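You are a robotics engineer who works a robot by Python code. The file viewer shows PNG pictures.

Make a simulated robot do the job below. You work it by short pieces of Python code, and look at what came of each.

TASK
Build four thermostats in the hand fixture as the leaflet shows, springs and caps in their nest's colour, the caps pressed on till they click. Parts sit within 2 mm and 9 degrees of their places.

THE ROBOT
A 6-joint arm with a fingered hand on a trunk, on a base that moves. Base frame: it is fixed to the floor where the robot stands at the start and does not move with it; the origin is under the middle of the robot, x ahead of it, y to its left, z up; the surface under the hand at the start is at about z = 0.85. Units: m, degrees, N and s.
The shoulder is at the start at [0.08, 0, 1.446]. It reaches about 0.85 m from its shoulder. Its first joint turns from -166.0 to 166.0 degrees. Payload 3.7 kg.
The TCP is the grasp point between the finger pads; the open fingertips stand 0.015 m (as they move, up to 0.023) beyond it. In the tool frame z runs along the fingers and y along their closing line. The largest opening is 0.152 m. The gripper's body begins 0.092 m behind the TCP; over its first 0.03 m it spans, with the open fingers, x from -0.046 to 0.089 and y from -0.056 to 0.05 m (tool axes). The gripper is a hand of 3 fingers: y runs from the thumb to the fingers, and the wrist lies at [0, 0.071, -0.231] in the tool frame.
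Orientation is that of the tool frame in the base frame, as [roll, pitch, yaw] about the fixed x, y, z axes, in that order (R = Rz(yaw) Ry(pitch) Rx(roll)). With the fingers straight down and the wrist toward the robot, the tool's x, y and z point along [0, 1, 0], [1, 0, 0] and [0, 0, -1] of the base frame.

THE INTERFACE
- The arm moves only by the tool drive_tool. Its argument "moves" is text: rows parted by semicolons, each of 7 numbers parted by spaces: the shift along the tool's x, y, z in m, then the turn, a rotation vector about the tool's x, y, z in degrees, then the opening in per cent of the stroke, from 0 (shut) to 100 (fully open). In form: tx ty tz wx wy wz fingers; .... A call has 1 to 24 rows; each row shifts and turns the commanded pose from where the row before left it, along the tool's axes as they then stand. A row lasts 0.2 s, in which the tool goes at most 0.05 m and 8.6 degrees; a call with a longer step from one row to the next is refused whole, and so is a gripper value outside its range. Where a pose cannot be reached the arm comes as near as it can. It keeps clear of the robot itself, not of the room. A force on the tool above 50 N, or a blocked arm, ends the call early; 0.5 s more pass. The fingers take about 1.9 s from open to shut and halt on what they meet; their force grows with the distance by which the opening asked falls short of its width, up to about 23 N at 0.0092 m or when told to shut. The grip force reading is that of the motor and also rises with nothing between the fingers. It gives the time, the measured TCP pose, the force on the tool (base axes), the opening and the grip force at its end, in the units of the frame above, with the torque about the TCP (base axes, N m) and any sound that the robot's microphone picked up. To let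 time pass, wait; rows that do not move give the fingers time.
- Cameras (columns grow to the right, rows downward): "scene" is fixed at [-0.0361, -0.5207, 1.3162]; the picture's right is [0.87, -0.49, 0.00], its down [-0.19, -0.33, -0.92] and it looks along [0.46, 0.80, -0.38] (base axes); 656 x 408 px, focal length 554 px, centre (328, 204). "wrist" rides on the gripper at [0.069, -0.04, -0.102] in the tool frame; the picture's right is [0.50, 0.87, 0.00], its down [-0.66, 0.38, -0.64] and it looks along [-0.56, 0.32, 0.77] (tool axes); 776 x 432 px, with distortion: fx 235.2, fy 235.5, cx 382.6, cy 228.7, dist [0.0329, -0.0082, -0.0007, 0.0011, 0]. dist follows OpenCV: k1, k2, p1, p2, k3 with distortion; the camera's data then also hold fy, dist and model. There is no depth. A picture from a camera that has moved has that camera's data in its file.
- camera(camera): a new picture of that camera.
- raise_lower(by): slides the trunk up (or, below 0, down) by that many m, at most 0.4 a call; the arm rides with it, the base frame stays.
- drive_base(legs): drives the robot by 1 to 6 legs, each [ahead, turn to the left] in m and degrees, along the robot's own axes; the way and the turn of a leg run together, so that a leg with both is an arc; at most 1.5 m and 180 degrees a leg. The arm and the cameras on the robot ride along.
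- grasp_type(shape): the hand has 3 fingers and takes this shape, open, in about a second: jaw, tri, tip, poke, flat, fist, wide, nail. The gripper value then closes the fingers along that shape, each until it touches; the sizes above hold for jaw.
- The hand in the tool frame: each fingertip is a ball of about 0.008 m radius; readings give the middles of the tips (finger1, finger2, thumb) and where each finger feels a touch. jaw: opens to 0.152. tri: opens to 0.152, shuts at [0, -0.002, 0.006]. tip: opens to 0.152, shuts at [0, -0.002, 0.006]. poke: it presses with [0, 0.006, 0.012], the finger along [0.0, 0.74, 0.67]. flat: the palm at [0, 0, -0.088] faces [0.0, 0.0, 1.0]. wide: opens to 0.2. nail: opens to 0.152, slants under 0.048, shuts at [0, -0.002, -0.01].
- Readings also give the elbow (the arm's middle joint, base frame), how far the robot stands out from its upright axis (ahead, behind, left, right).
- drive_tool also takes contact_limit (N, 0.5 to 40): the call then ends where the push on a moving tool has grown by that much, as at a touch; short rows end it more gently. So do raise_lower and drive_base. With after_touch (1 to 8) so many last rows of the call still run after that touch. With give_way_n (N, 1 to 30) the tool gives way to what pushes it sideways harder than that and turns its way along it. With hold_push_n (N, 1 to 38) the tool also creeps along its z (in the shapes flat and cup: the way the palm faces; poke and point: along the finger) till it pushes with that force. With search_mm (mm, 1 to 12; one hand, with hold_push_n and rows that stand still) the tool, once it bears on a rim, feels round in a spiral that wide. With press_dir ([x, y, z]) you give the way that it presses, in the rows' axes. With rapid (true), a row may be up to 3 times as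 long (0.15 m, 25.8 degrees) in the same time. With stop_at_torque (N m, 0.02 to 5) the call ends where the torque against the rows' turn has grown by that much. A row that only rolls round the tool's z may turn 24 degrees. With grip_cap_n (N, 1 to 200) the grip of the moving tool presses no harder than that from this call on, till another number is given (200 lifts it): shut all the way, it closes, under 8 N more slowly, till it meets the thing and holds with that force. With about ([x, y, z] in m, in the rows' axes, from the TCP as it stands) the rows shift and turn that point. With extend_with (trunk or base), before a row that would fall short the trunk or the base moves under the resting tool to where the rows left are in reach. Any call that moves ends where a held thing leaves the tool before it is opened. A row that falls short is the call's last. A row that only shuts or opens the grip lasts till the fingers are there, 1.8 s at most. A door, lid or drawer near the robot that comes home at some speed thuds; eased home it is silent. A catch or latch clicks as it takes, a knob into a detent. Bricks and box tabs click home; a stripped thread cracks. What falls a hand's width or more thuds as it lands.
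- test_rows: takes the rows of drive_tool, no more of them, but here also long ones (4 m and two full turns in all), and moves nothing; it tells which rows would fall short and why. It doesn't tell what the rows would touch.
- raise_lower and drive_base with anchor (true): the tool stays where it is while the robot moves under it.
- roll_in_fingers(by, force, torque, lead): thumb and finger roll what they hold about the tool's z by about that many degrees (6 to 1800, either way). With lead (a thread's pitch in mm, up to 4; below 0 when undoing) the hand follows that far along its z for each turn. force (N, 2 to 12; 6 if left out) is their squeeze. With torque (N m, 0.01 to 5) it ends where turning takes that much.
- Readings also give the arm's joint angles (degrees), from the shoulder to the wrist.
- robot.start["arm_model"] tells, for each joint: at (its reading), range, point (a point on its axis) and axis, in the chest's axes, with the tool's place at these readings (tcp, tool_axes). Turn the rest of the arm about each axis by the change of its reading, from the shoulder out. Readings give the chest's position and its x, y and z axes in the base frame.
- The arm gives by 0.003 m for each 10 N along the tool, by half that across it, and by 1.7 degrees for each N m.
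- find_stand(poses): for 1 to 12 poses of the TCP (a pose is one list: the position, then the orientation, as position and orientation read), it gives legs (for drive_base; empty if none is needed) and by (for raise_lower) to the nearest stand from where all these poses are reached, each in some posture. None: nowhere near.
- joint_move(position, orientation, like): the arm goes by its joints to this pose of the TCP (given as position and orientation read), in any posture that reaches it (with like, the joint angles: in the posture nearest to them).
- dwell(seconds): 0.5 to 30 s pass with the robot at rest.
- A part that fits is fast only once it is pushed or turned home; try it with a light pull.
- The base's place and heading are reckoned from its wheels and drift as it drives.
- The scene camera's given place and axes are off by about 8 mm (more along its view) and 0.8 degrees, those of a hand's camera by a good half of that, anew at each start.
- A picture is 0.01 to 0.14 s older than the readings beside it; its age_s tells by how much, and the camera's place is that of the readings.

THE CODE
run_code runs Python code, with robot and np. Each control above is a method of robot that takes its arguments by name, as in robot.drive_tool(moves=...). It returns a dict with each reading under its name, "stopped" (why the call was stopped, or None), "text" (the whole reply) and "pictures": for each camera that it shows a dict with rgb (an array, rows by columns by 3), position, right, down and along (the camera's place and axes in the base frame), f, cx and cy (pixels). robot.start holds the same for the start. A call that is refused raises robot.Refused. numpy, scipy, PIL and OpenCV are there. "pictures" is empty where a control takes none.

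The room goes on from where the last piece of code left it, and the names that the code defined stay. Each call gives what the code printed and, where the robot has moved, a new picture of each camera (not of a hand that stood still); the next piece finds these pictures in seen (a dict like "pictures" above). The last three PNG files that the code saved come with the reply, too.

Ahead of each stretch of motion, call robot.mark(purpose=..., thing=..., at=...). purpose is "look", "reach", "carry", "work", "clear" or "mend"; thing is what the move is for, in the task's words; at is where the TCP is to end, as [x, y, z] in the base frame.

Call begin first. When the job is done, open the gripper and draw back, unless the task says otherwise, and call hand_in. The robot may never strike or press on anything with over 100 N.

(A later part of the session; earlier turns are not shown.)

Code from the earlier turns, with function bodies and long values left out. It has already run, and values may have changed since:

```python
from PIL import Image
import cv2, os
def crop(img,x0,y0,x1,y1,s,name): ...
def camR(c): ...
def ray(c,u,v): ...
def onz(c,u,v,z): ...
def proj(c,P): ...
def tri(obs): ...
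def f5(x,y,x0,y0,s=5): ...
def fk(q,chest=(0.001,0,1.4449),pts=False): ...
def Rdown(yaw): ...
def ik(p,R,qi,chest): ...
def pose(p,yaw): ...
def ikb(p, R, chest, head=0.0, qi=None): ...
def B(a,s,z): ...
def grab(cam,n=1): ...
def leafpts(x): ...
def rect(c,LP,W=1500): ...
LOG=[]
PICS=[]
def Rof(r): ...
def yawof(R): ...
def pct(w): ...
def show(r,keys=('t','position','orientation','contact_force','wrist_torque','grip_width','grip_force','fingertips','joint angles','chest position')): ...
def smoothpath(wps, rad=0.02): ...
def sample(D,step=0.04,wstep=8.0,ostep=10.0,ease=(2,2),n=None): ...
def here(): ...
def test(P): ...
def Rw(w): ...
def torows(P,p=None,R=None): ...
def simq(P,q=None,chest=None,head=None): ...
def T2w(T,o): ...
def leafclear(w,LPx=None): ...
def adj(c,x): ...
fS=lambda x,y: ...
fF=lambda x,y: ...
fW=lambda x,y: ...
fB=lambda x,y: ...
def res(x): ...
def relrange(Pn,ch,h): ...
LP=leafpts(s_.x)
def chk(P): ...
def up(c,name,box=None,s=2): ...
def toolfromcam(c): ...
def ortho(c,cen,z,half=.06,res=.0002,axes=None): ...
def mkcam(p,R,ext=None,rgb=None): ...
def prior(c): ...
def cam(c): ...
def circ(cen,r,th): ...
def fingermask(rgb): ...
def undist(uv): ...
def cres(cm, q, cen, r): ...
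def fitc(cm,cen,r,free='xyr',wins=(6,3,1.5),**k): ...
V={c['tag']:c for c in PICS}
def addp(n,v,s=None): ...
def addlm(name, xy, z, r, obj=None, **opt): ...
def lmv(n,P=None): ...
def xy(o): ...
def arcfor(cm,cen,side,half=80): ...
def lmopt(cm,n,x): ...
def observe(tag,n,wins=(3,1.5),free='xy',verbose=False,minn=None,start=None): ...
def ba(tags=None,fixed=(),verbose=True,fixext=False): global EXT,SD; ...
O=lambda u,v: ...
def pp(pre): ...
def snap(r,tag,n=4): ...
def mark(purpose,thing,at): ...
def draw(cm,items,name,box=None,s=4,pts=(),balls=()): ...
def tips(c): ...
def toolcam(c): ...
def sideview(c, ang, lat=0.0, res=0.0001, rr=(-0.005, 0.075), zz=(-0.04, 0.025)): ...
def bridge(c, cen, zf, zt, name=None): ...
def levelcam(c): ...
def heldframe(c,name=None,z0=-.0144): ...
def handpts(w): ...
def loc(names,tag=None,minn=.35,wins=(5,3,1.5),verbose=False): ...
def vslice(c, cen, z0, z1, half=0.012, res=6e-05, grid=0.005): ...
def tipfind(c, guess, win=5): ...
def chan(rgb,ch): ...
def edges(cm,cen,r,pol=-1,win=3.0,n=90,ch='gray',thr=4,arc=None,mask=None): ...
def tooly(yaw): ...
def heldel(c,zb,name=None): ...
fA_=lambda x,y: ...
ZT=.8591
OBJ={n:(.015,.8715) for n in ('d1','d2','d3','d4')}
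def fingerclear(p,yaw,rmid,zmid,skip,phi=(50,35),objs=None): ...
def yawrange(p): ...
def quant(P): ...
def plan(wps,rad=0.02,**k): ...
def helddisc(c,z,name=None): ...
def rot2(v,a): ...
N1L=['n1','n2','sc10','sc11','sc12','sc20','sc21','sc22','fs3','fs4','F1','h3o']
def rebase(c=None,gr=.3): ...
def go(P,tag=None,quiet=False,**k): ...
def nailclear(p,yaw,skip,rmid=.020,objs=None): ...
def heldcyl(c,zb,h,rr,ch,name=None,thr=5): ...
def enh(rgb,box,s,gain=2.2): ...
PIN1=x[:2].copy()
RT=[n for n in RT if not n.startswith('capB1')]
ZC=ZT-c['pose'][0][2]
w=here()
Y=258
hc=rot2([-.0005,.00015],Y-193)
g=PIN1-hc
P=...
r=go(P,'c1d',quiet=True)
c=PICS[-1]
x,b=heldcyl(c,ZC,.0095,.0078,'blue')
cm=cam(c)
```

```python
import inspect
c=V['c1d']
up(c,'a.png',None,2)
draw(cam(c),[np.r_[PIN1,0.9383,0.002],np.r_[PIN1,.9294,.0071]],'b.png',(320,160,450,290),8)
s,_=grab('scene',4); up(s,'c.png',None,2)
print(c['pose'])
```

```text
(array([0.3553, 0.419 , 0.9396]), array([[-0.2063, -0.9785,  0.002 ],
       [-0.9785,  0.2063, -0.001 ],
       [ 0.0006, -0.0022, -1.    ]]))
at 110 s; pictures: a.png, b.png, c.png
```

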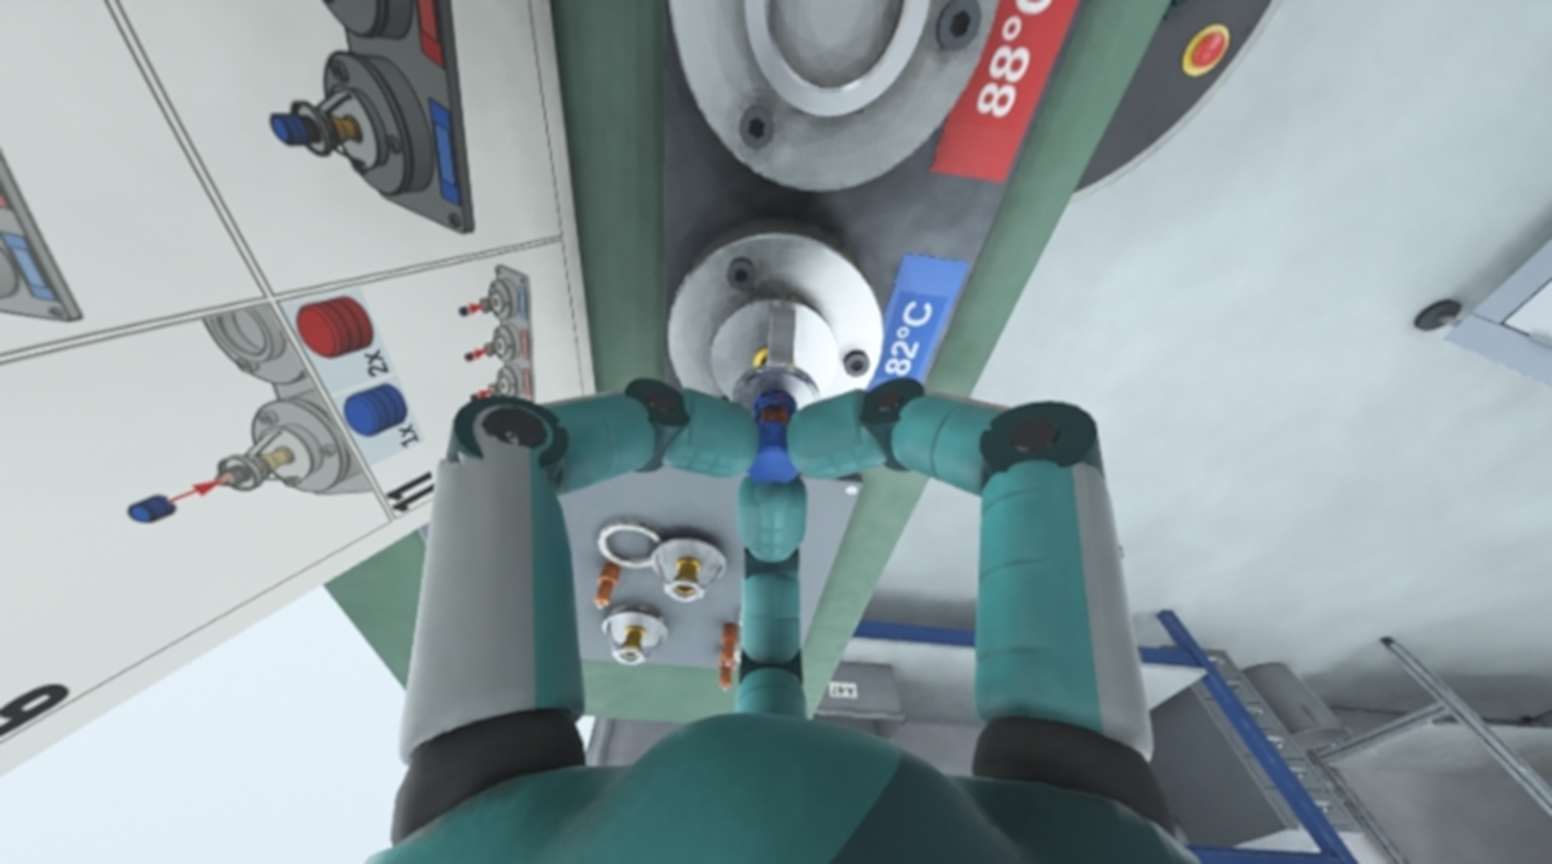

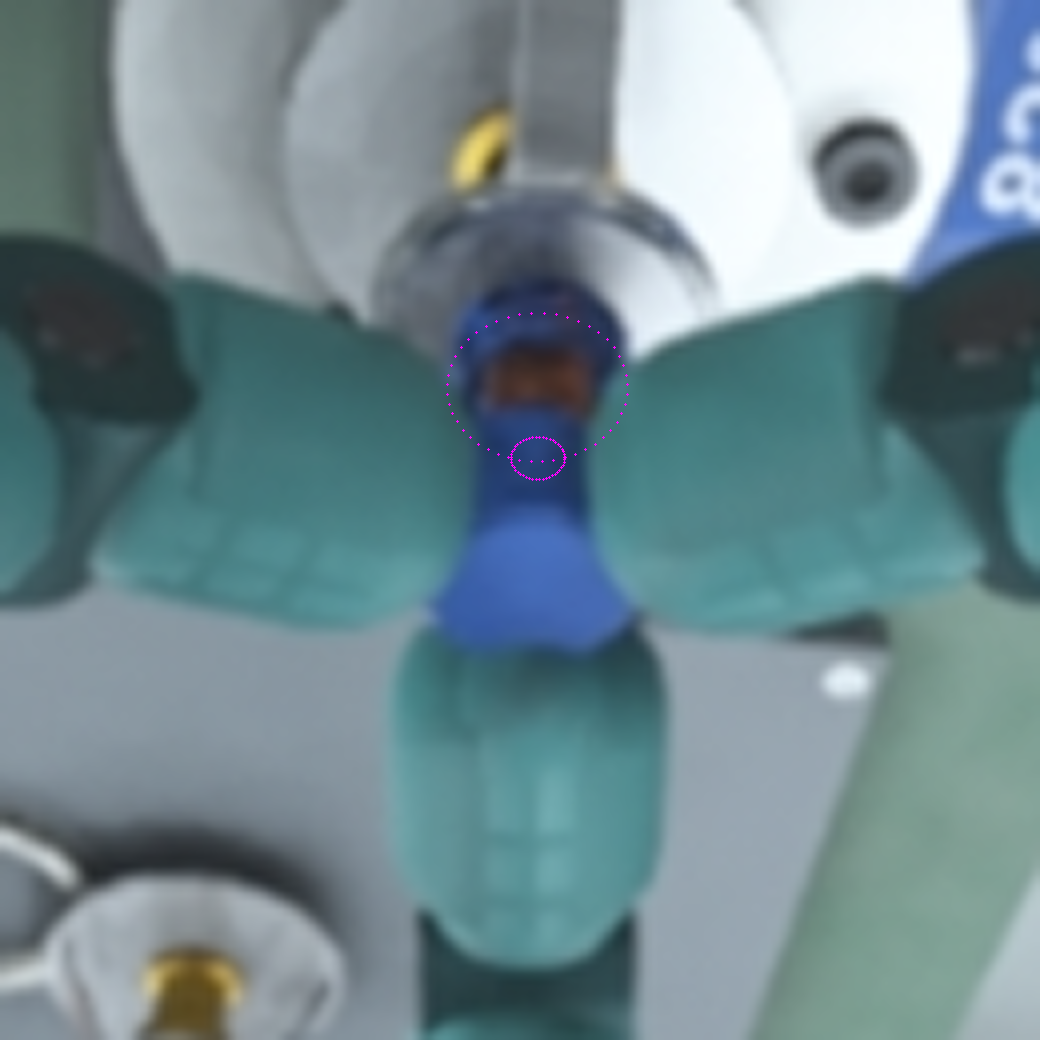

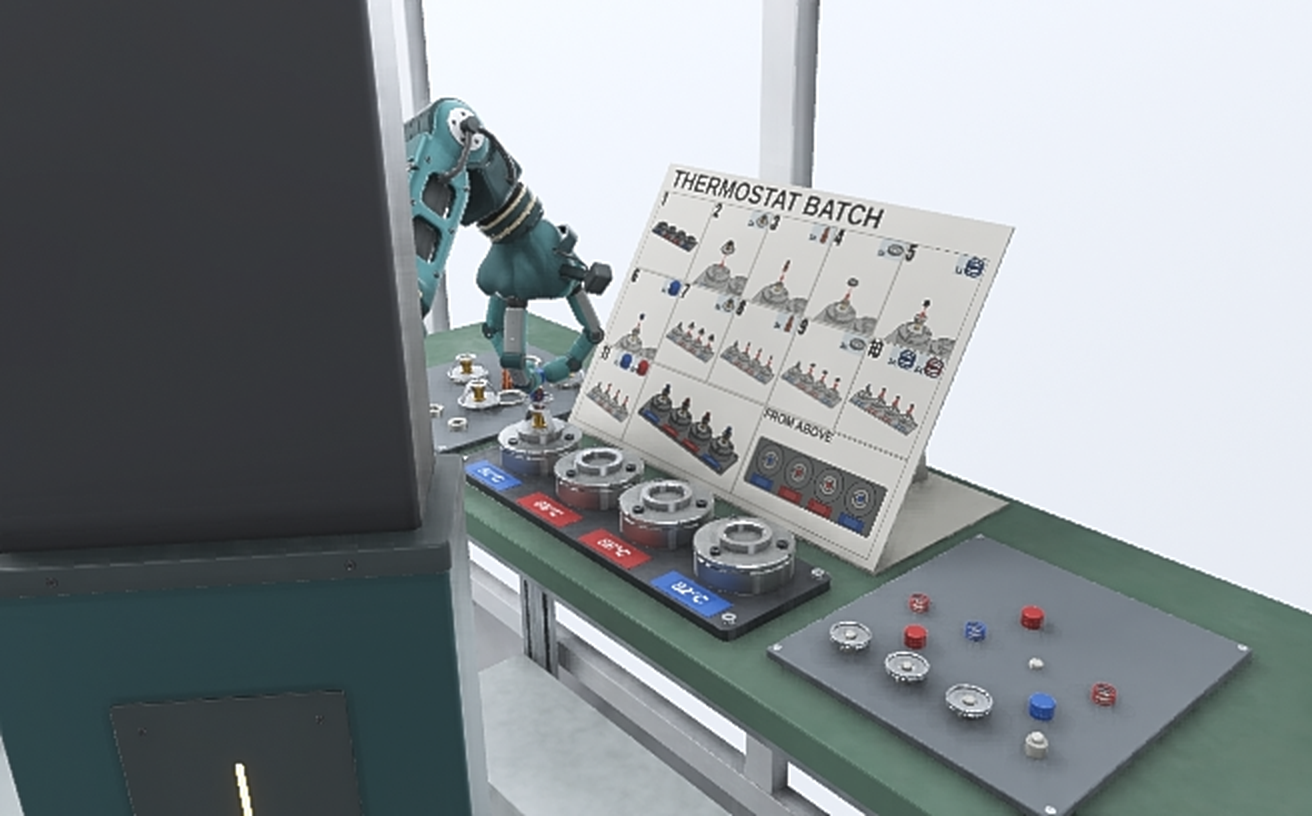

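```python
OBJ.pop('capB1',None)
rebase()
h=here(); tx,ty=h[0]-.00015,h[1]-.0011
mark('carry','blue cap',[tx,ty,.928])
P=np.array([[tx,ty,z,h[3],0] for z in (h[2]-.0003,.9385,.937,.9355,.934,.9325,.931,.9295,.928,.9265)])
r=go(P,'c1e',contact_limit=2.5)
loc(N1L); heldcyl(V['c1e'],ZC,.0097,.0078,'blue','a.png') if False else None
draw(cam(V['c1e']),[np.r_[PIN1,.9294,.0071]],'b.png',(320,160,450,290),8)
```

```text
rebase mm [ 0.07  1.43 -1.38] deg [-0.06 -0.12  0.1 ]
t: 112.1
position: [0.3536, 0.4165, 0.9305]
orientation: [-179.9, -0.1, -101.9]
contact_force: [-0.9, 1.5, -0.7]
wrist_torque: [0.01, 0.02, 0.01]
grip_width: 0.0128
grip_force: 6.7
fingertips: [[0.0118, 0.0068, -0.0109], [-0.0123, 0.0071, -0.0107], [-0.0003, -0.014, -0.0114]]
touch: [[0.0075, 0.0046, -0.0097], [-0.007, 0.0048, -0.0079], [-0.0007, -0.0076, -0.0098]]
joint angles: [17.9, -0.9, 0.0, 124.9, -34.3, -99.0, -133.6]
heard: snap
stopped in row 9: the force on the tool changed by as much as was asked; the commanded pose now lies on the row's line, as far along as the tool got
c1e seen [('n1', 0.32), ('n2', 0.29), ('sc12', 0.16), ('sc20', 0.26), ('sc21', 0.28), ('F1', 0.64)]
 pose [0.3546 0.4173 0.9314] 258.09 -cmd [1.02 0.82 0.87] -read [1.02 0.82 0.87] tilt [ 0.08 -0.05]
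at 112 s; pictures: scene, wrist, b.png
```

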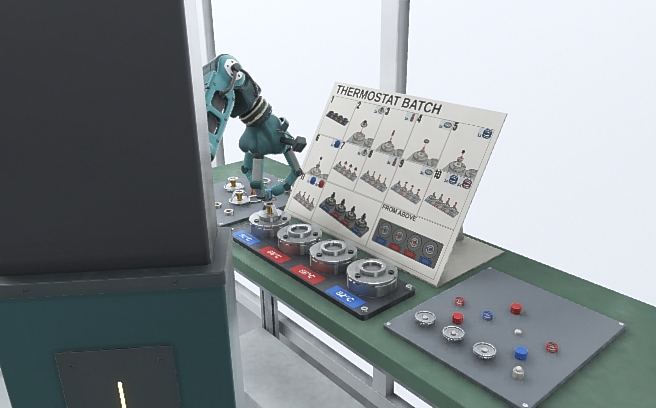

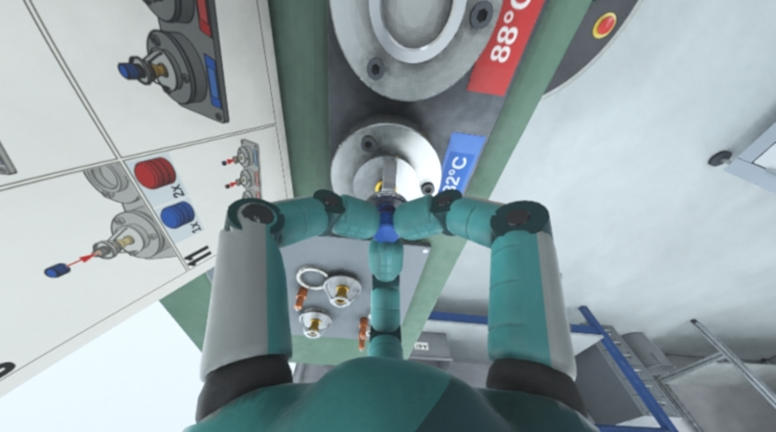

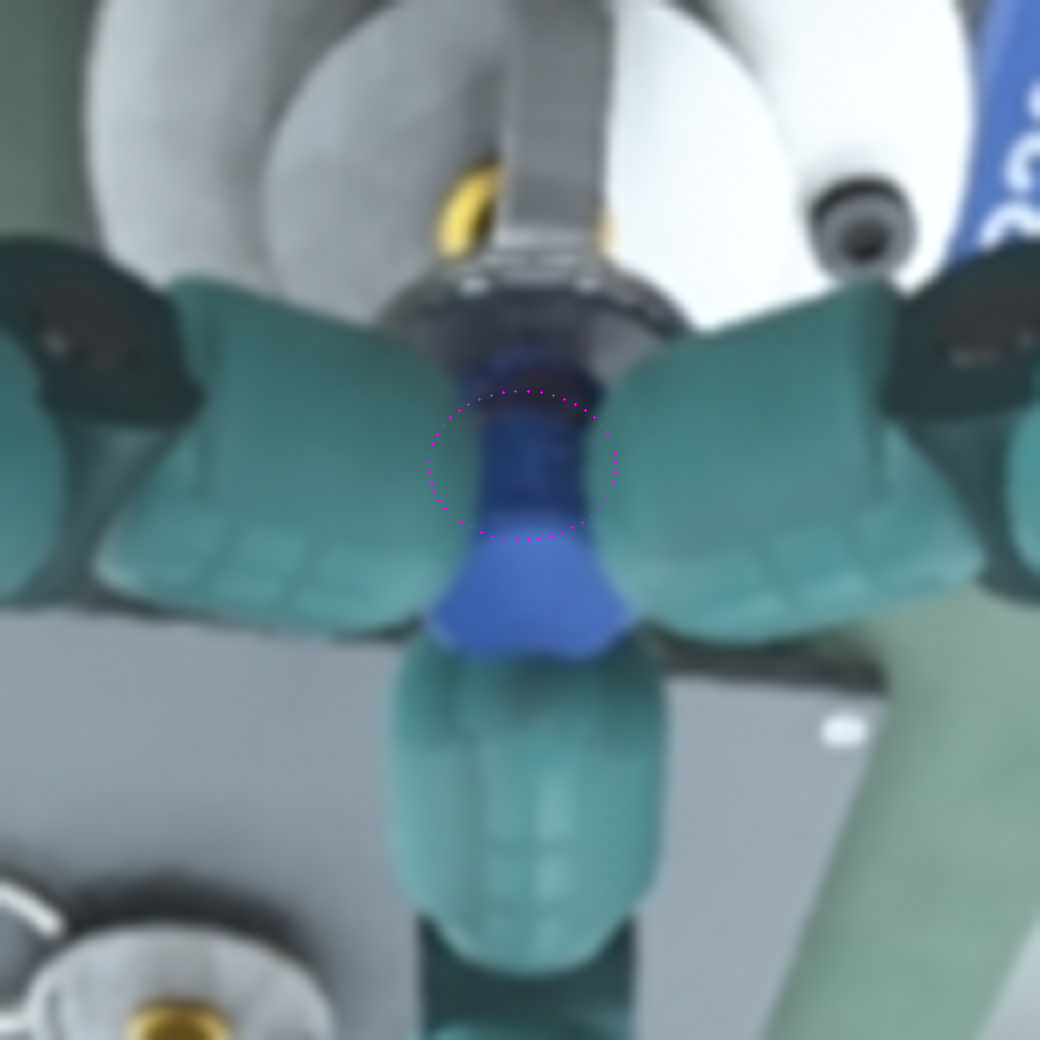

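```python
c=V['c1e']
c2,_=grab('wrist',12); c['rgb']=c2['rgb']
a=vslice(V['c1d'],PIN1,.915,.955); b=vslice(c,PIN1,.915,.955)
im=np.hstack([a,b]).astype(float); im=(255*np.clip(im/255*1.6,0,1)**.8).astype(np.uint8)
Image.fromarray(im).save('a.png')
Image.fromarray(np.hstack([enh(V['c1d']['rgb'],(360,180,415,255),12,2.5),enh(c['rgb'],(360,180,415,255),12,2.5)])).save('b.png')
s,_=grab('scene',12); Image.fromarray(enh(s['rgb'],(245,175,295,230),16,1.2)).save('c.png')
for t in ('c1d','c1e'):
    for ch in ('gray',):
        heldcyl(V[t],ZC,.0097,.0078,ch)
print(LOG[-1]['text'])
```

```text
c1d top [-0.75 -1.33 11.18  7.8 ] 13 0.26 foot [-0.58 -0.91  1.48  7.8 ] 12 0.37
c1e top [-0.61  0.2  11.18  7.8 ] 11 0.25 foot [ 0.99 -0.18  1.48  7.8 ] 14 0.12
t: 112.1
position: [0.3536, 0.4165, 0.9305]
orientation: [-179.9, -0.1, -101.9]
contact_force: [-0.9, 1.5, -0.7]
wrist_torque: [0.01, 0.02, 0.01]
grip_width: 0.0128
grip_force: 6.7
shape: nail
fingertips: [[0.0118, 0.0068, -0.0109], [-0.0123, 0.0071, -0.0107], [-0.0003, -0.014, -0.0114]]
touch: [[0.0075, 0.0046, -0.0097], [-0.007, 0.0048, -0.0079], [-0.0007, -0.0076, -0.0098]]
joint angles: [17.9, -0.9, 0.0, 124.9, -34.3, -99.0, -133.6]
elbow: [0.1253, 0.2555, 1.0456]
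joints allow a turn about the tool's z of: [30.0, -40.0]
trunk travel left (down, up): [-0.747, 0.093]
robot x, y, heading: [0.0723, 0.1652, 65.5]
stands out: [0.407, 0.268, 0.304, 0.304]
chest position: [0.0728, 0.1627, 1.3867]
chest axes: [[0.4126, 0.9109, -0.0002], [-0.9109, 0.4126, 0.0], [0.0001, 0.0002, 1.0]]
heard: snap
stopped in row 9: the force on the tool changed by as much as was asked; the commanded pose now lies on the row's line, as far along as the tool got
at 112 s; pictures: a.png, b.png, c.png
```

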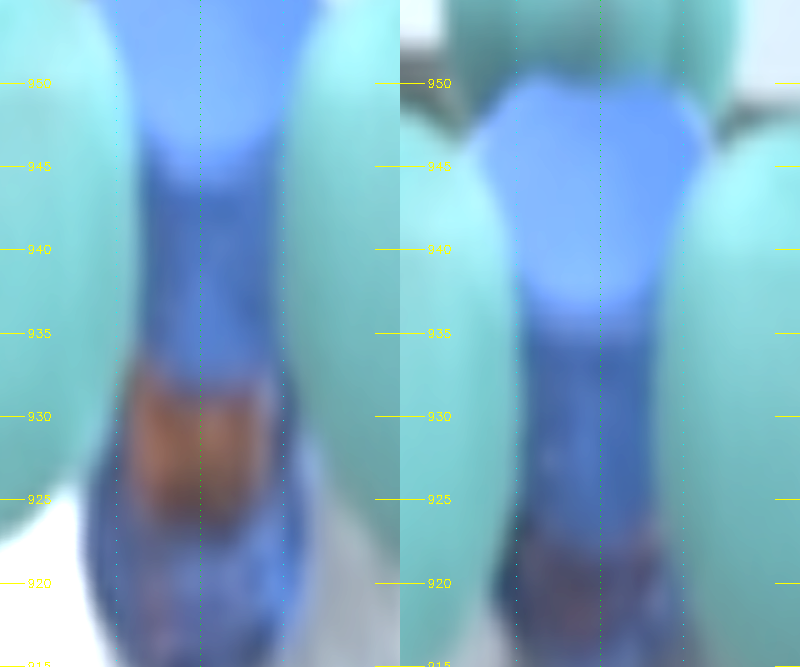

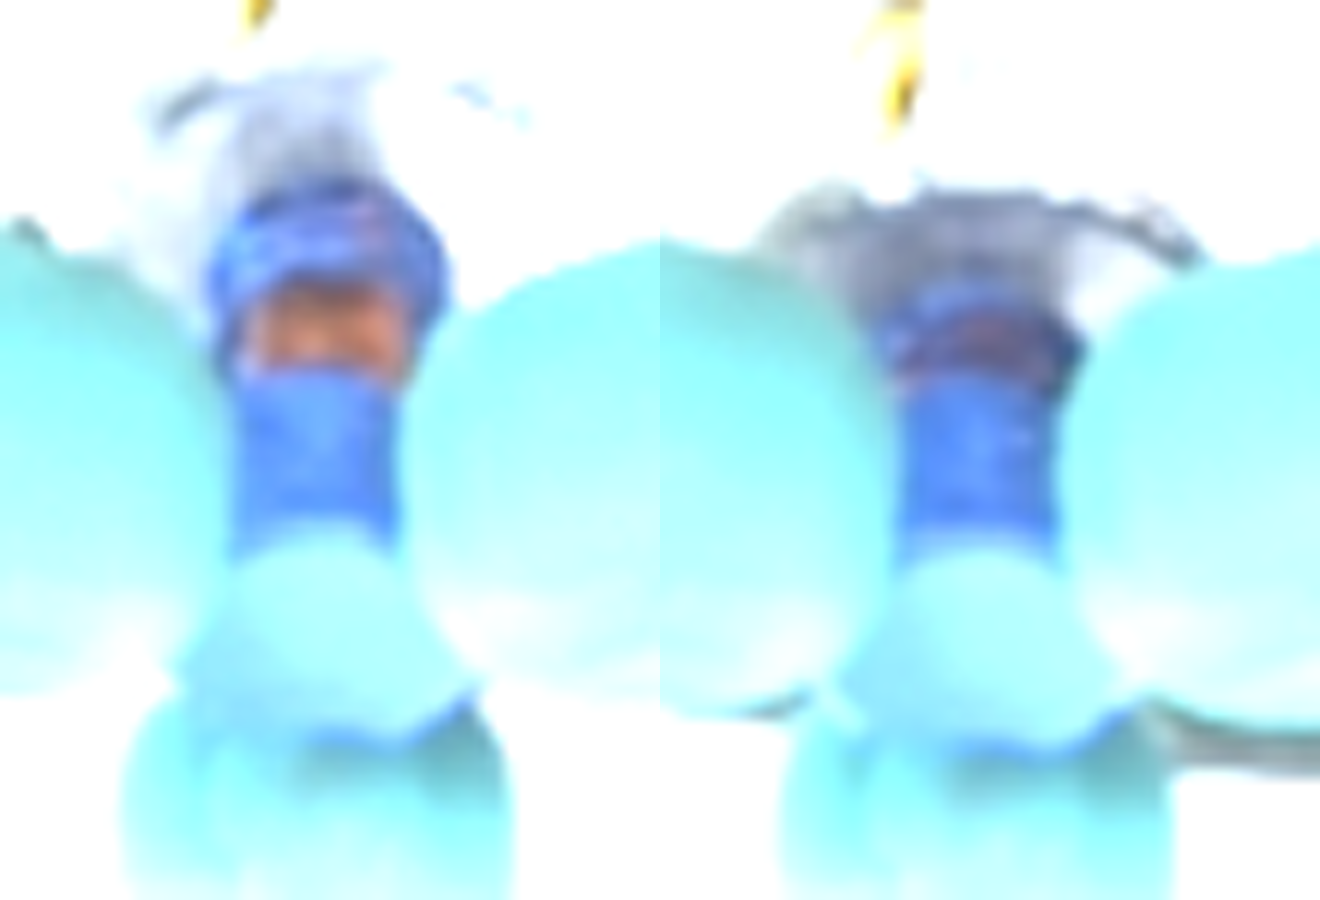

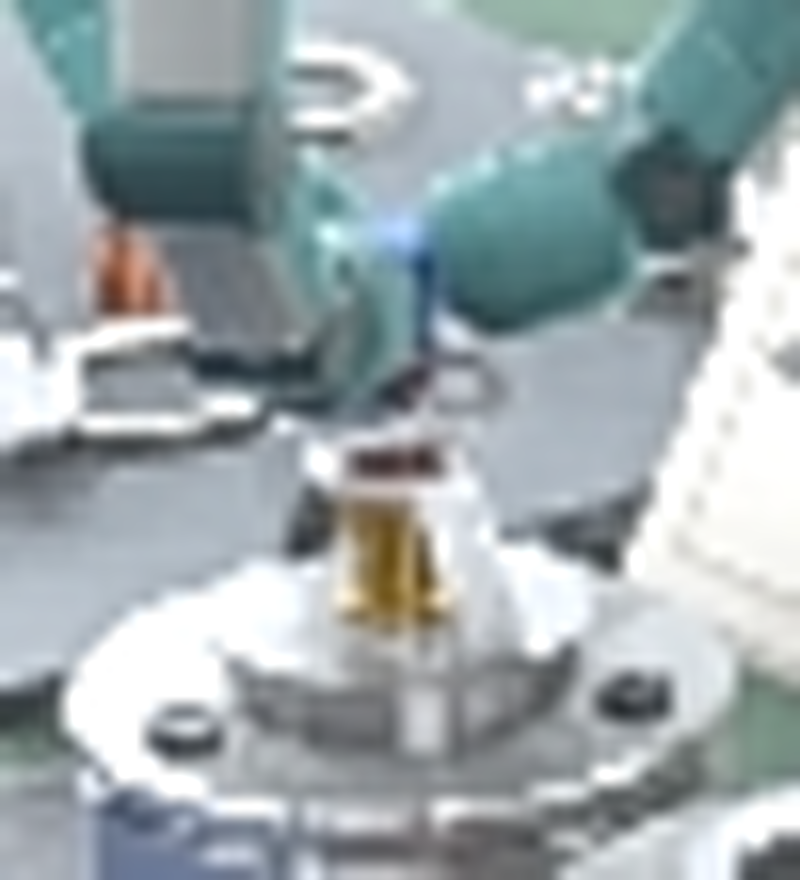

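```python
rebase()
h=here()
mark('work','blue cap',[h[0],h[1],h[2]-.004])
P=np.array([[h[0],h[1],h[2]-d,h[3],0] for d in (.001,.002,.003,.004,.004,.004)])
r=go(P,'c1f',contact_limit=10)
loc(N1L)
a=vslice(V['c1e'],PIN1,.905,.955); b=vslice(V['c1f'],PIN1,.905,.955)
im=np.hstack([a,b]).astype(float); im=(255*np.clip(im/255*1.4,0,1)**.8).astype(np.uint8)
Image.fromarray(im).save('a.png')
```

```text
rebase mm [1.02 0.82 0.87] deg [-0.05 -0.08  0.06]
t: 113.8
position: [0.3538, 0.4176, 0.93]
orientation: [-179.8, 0.2, -101.9]
contact_force: [-0.7, 0.4, 4.3]
mean force: [0.39, 0.17, 5.04]
wrist_torque: [0.01, 0.03, -0.02]
grip_width: 0.0139
grip_force: 7.1
fingertips: [[0.0118, 0.0068, -0.0109], [-0.0123, 0.0071, -0.0107], [-0.0003, -0.014, -0.0114]]
touch: [[0.0064, 0.0028, -0.0104], [-0.0064, 0.0045, -0.0085], [0.0005, -0.0082, -0.0085]]
joint angles: [17.8, -1.2, 0.0, 124.6, -34.3, -98.6, -133.1]
c1f seen [('n1', 0.3), ('n2', 0.31), ('sc12', 0.16), ('sc20', 0.22), ('sc21', 0.26), ('F1', 0.53)]
 pose [0.354  0.4173 0.9298] 258.07 -cmd [-0.61 -0.07  2.41] -read [ 0.2  -0.35 -0.22] tilt [0.22 0.12]
at 114 s; pictures: scene, wrist, a.png
```

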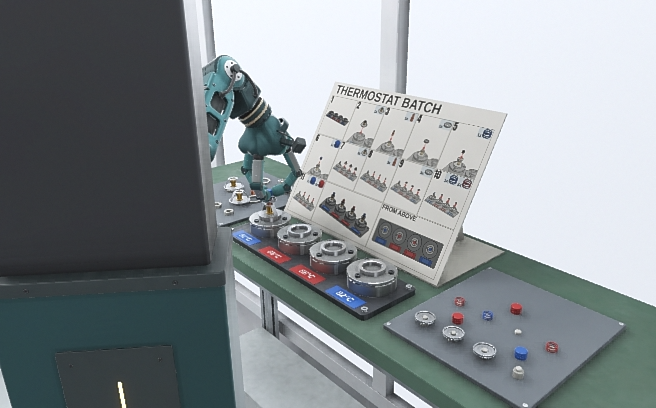

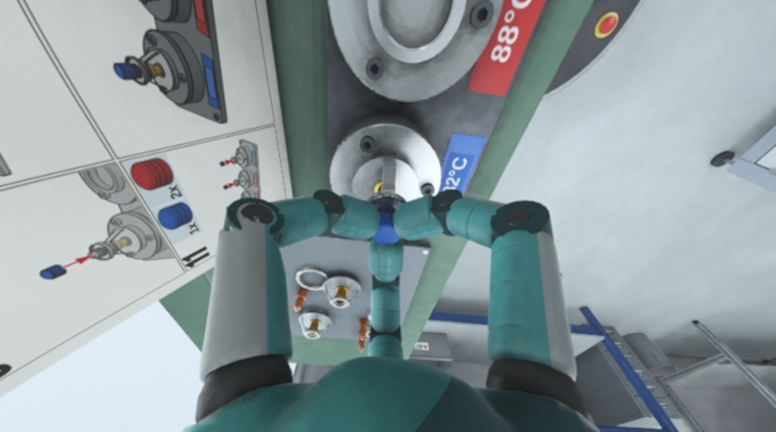

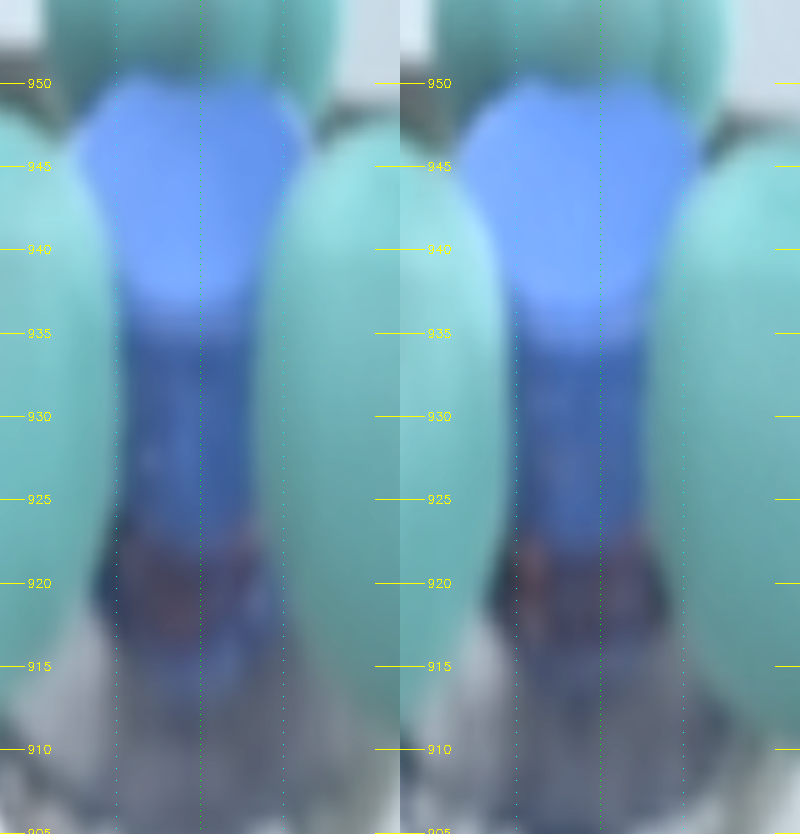

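```python
print(LP)
L=LP; ex=L[1]-L[0]; W=np.linalg.norm(ex); ex/=W; ey=L[3]-L[0]; H=np.linalg.norm(ey); ey/=H
print(W,H)
def leaf(c,u0,u1,v0,v1,res=.0001):
    cm=cam(c); u,v=np.meshgrid(np.arange(u0,u1,res),np.arange(v1,v0,-res))
    Pn=L[0]+u.reshape(-1,1)*ex+v.reshape(-1,1)*ey; m=proj(cm,Pn).reshape(*u.shape,2).astype(np.float32)
    return cv2.remap(cm['rgb'],m[...,0],m[...,1],cv2.INTER_CUBIC)
c2,_=grab('wrist',12); V['c1f']['rgb']=c2['rgb']
Image.fromarray(leaf(V['c1f'],-.01,.2,-.01,.2,.0002)).save('a.png')
print([ (c['tag'],c['pose'][0].round(3) if 'pose' in c else None) for c in PICS])
```

```text
[[0.4311 0.51   0.845 ]
 [0.4954 0.0805 0.845 ]
 [0.6341 0.1013 1.0989]
 [0.5698 0.5307 1.0989]]
0.4342407927351804 0.29005296247075046
[('start', array([ 0.53 , -0.079,  0.923])), ('leaf', array([0.421, 0.116, 0.966])), ('n4a', array([0.422, 0.116, 0.965])), ('n1a', array([0.369, 0.373, 0.962])), ('lt1', array([0.372, 0.608, 0.955])), ('fC0', None), ('fC1', array([0.456, 0.688, 0.908])), ('fC2', array([0.453, 0.686, 0.874])), ('fC3', array([0.453, 0.686, 0.878])), ('fC4', array([0.451, 0.686, 0.882])), ('fC5', array([0.453, 0.686, 0.883])), ('fC6', array([0.452, 0.686, 0.885])), ('fC7', array([0.451, 0.686, 0.902])), ('n1b', array([0.353, 0.416, 0.924])), ('n1c', array([0.355, 0.416, 0.915])), ('n1d', array([0.355, 0.416, 0.91 ])), ('e1a', array([0.279, 0.605, 0.909])), ('e1b', array([0.281, 0.605, 0.886])), ('e1c', array([0.28 , 0.604, 0.885])), ('e1d', array([0.354, 0.415, 0.947])), ('e1e', array([0.356, 0.416, 0.935])), ('e1f', array([0.358, 0.409, 0.966])), ('rt1', array([ 0.436, -0.141,  0.93 ])), ('d1a', array([ 0.44 , -0.14 ,  0.876])), ('d1b', array([ 0.44 , -0.14 ,  0.876])), ('d1c', array([ 0.439, -0.142,  0.876])), ('d1d', array([0.353, 0.417, 0.956])), ('d1e',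 array([0.357, 0.416, 0.946])), ('d1f', array([0.356, 0.415, 0.929])), ('s1a', array([ 0.51 , -0.078,  0.914])), ('s1b', array([ 0.507, -0.076,  0.881])), ('s1c', array([ 0.509, -0.078,  0.856])), ('s1d', array([ 0.508, -0.076,  0.856])), ('s1e', None), ('s1f', array([0.354, 0.417, 0.947])), ('s1g', array([0.355, 0.417, 0.926])), ('s1h', array([0.356, 0.411, 0.957])), ('c1a', array([ 0.594, -0.028,  0.867])), ('c1b', array([ 0.592, -0.029,  0.858])), ('c1c', None), ('c1d', array([0.355, 0.419, 0.94 ])), ('c1e', array([0.355, 0.417, 0.931])), ('c1f', array([0.354, 0.417, 0.93 ]))]
at 114 s; pictures: a.png
```

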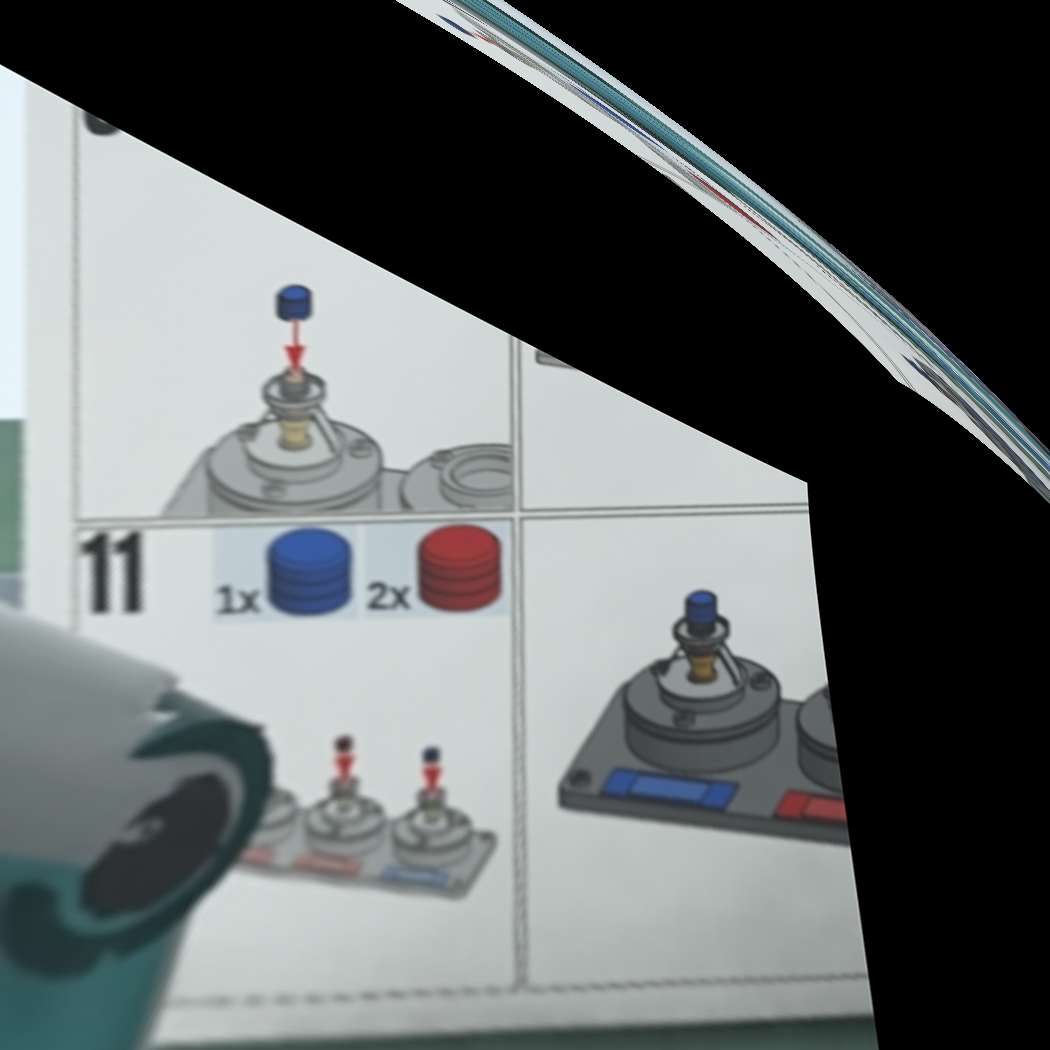

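```python
im=leaf(V['c1f'],.11,.15,.04,.088,.00004)
im=(255*np.clip(im/255.*1.3,0,1)**.75).astype(np.uint8)
for k in range(0,im.shape[0],50):
    im[k,::8]=(255,255,0); cv2.putText(im,str(k),(2,k+12),0,.4,(255,0,0),1)
for k in range(0,im.shape[1],100):
    im[::8,k]=(255,255,0); cv2.putText(im,str(k),(k+2,24),0,.4,(255,0,0),1)
Image.fromarray(im).save('a.png')
pp(['r.','z.'])
```

```text
z.nest 885.78±0.33; r.nest 40.88±0.03; z.scr 890.77±0.33; r.hex 2.21±0.01; z.ring 893.96±0.36; r.ring 21.82±0.09; z.flA 867.68±0.30; r.fl 23.47±0.03; z.flB 867.70±0.31; z.flC 867.75±0.38; z.flD 867.60±0.33; z.hold 865.84±0.29; r.holdin 6.35±0.02; z.tray 858.27±0.98; r.ts 3.08±0.02; z.fs 864.40±0.33; r.fs 5.15±0.03; z.captop 868.57±0.34; r.cap 7.81±0.02; z.capbot 858.70±0.34; z.speg 861.70±0.00; r.speg 3.69±0.00; z.disc 871.50±0.34; r.disc 14.52±0.03; z.ftopA 887.94±0.32; r.ftopin 7.50±0.00; r.ftop 10.05±0.14; z.ftopB 888.02±0.33; z.ftopC 888.18±0.44; z.ftopD 888.26±0.00; z.bring 862.71±0.33; r.bring 20.50±0.00; r.bringin 16.41±0.07; r.hold 10.35±0.03; z.pin 888.31±0.30; r.pin 1.62±0.02; z.sh 870.54±0.31; r.sh 6.01±0.02; z.F 894.51±0.52; z.Ft 916.20±0.00; z.E1p 938.24±0.60; z.E1s 920.32±0.59; z.dpeg 869.99±0.34; r.dpeg 3.61±0.03; z.sptop 866.95±0.33; r.sp 7.02±0.02; z.spbot 858.69±0.34; z.tray2 858.92±0.36
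at 114 s; pictures: a.png
```

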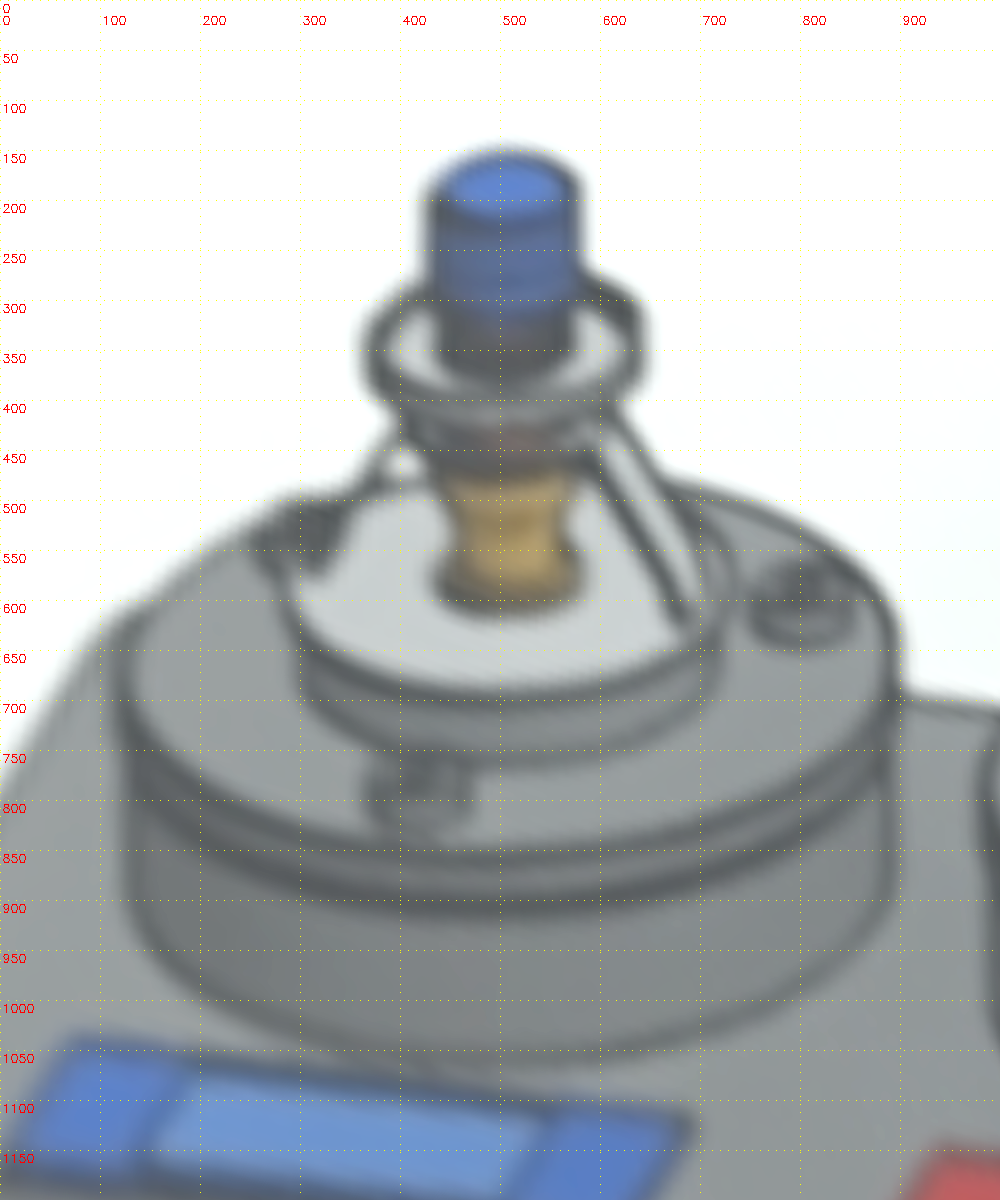

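```python
h=here(); print(h)
mark('work','blue cap',[h[0],h[1],h[2]+.0055])
P=np.array([[h[0]+.0003,h[1],h[2]+d,h[3],0] for d in (.002,.004,.0055,.0055,.0055)])
r=go(P,'c1g')
loc(N1L)
a=vslice(V['c1f'],PIN1,.885,.955,half=.02,res=.00008); b=vslice(V['c1g'],PIN1,.885,.955,half=.02,res=.00008)
im=np.hstack([a,b]).astype(float); im=(255*np.clip(im/255*1.1,0,1)**.8).astype(np.uint8)
Image.fromarray(im).save('a.png')
```

```text
[  0.3546   0.4173   0.9274 258.048    0.    ]
t: 115.3
position: [0.3537, 0.4169, 0.9318]
orientation: [-179.8, -0.1, -101.9]
contact_force: [-0.6, 1.3, -1.7]
mean force: [-0.04, 0.45, -0.29]
wrist_torque: [0.01, 0.02, -0.03]
grip_width: 0.0124
grip_force: 7.0
fingertips: [[0.0118, 0.0068, -0.0109], [-0.0116, 0.0072, -0.0105], [-0.0003, -0.014, -0.0114]]
touch: [[0.007, 0.004, -0.0101], [-0.0071, 0.0036, -0.0059], [-0.0009, -0.0076, -0.0096]]
joint angles: [17.9, -0.9, 0.0, 125.0, -34.3, -99.2, -133.7]
c1g seen [('n1', 0.3), ('n2', 0.26), ('sc12', 0.17), ('sc20', 0.23), ('sc21', 0.24), ('F1', 0.67)]
 pose [0.3542 0.4172 0.9323] 258.08 -cmd [-0.73 -0.15 -0.54] -read [0.49 0.28 0.53] tilt [ 0.13 -0.06]
at 115 s; pictures: scene, wrist, a.png
```

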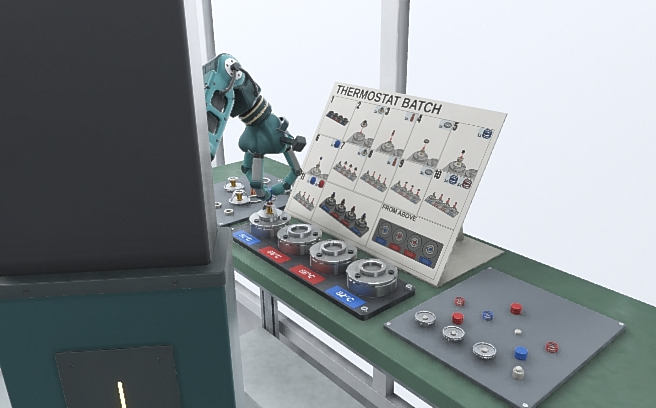

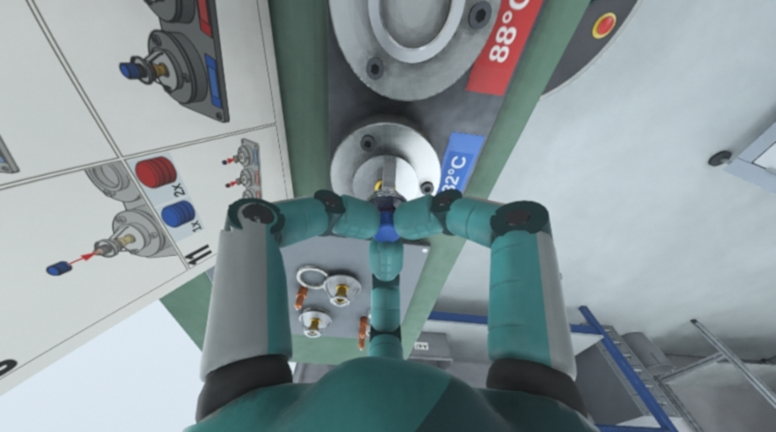

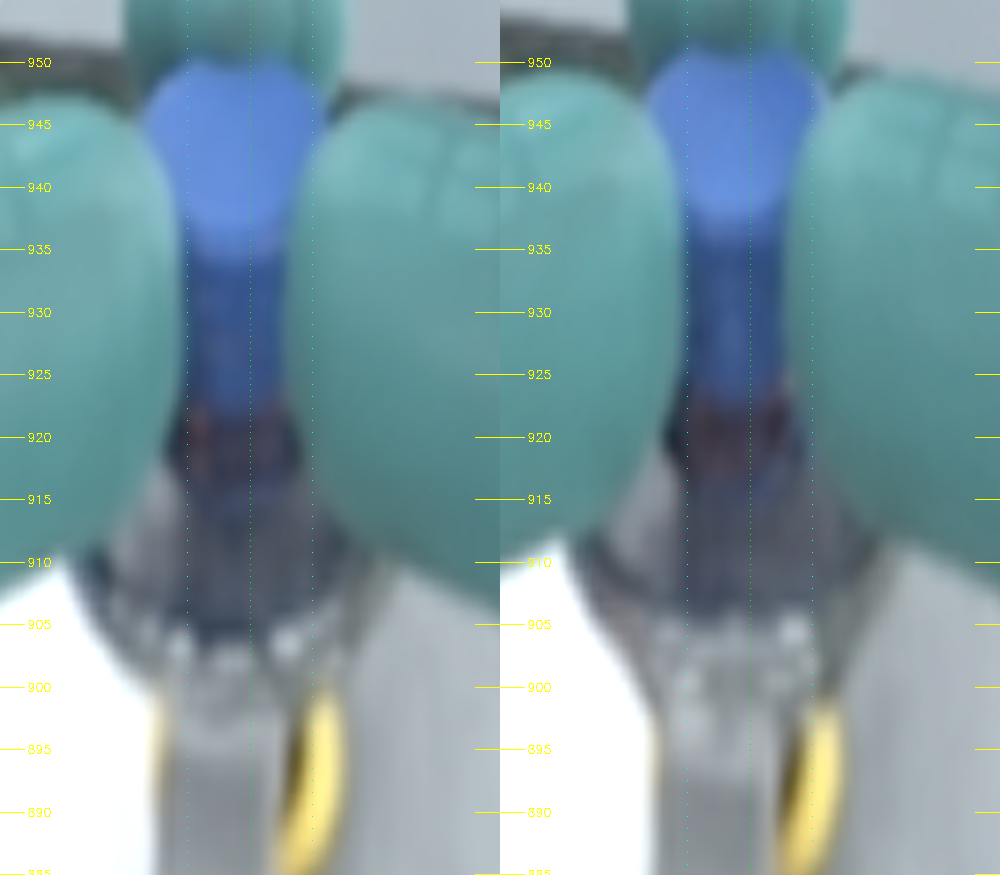

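```python
rows=[]
for f in ('fA','fB','fD'):
    ims=[]
    for t in ('lt1','fC1','fC7','e1a','e1b'):
        cm=cam(V[t]); im=ortho(cm,xy(f),.8677,.03,.0002,axes=(np.array([1.,0,0]),np.array([0,-1.,0]))); cv2.putText(im,f+' '+t,(2,14),0,.5,(255,0,0),1); ims.append(im)
    rows.append(np.hstack(ims))
Image.fromarray(np.vstack(rows)).save('a.png')
up(V['lt1'],'b.png',None,2)
for f in ('fA','fB','fD'): print(f,xy(f))
```

```text
fA [0.3544 0.5819]
fB [0.3745 0.6715]
fD [0.4695 0.5975]
at 115 s; pictures: a.png, b.png
```

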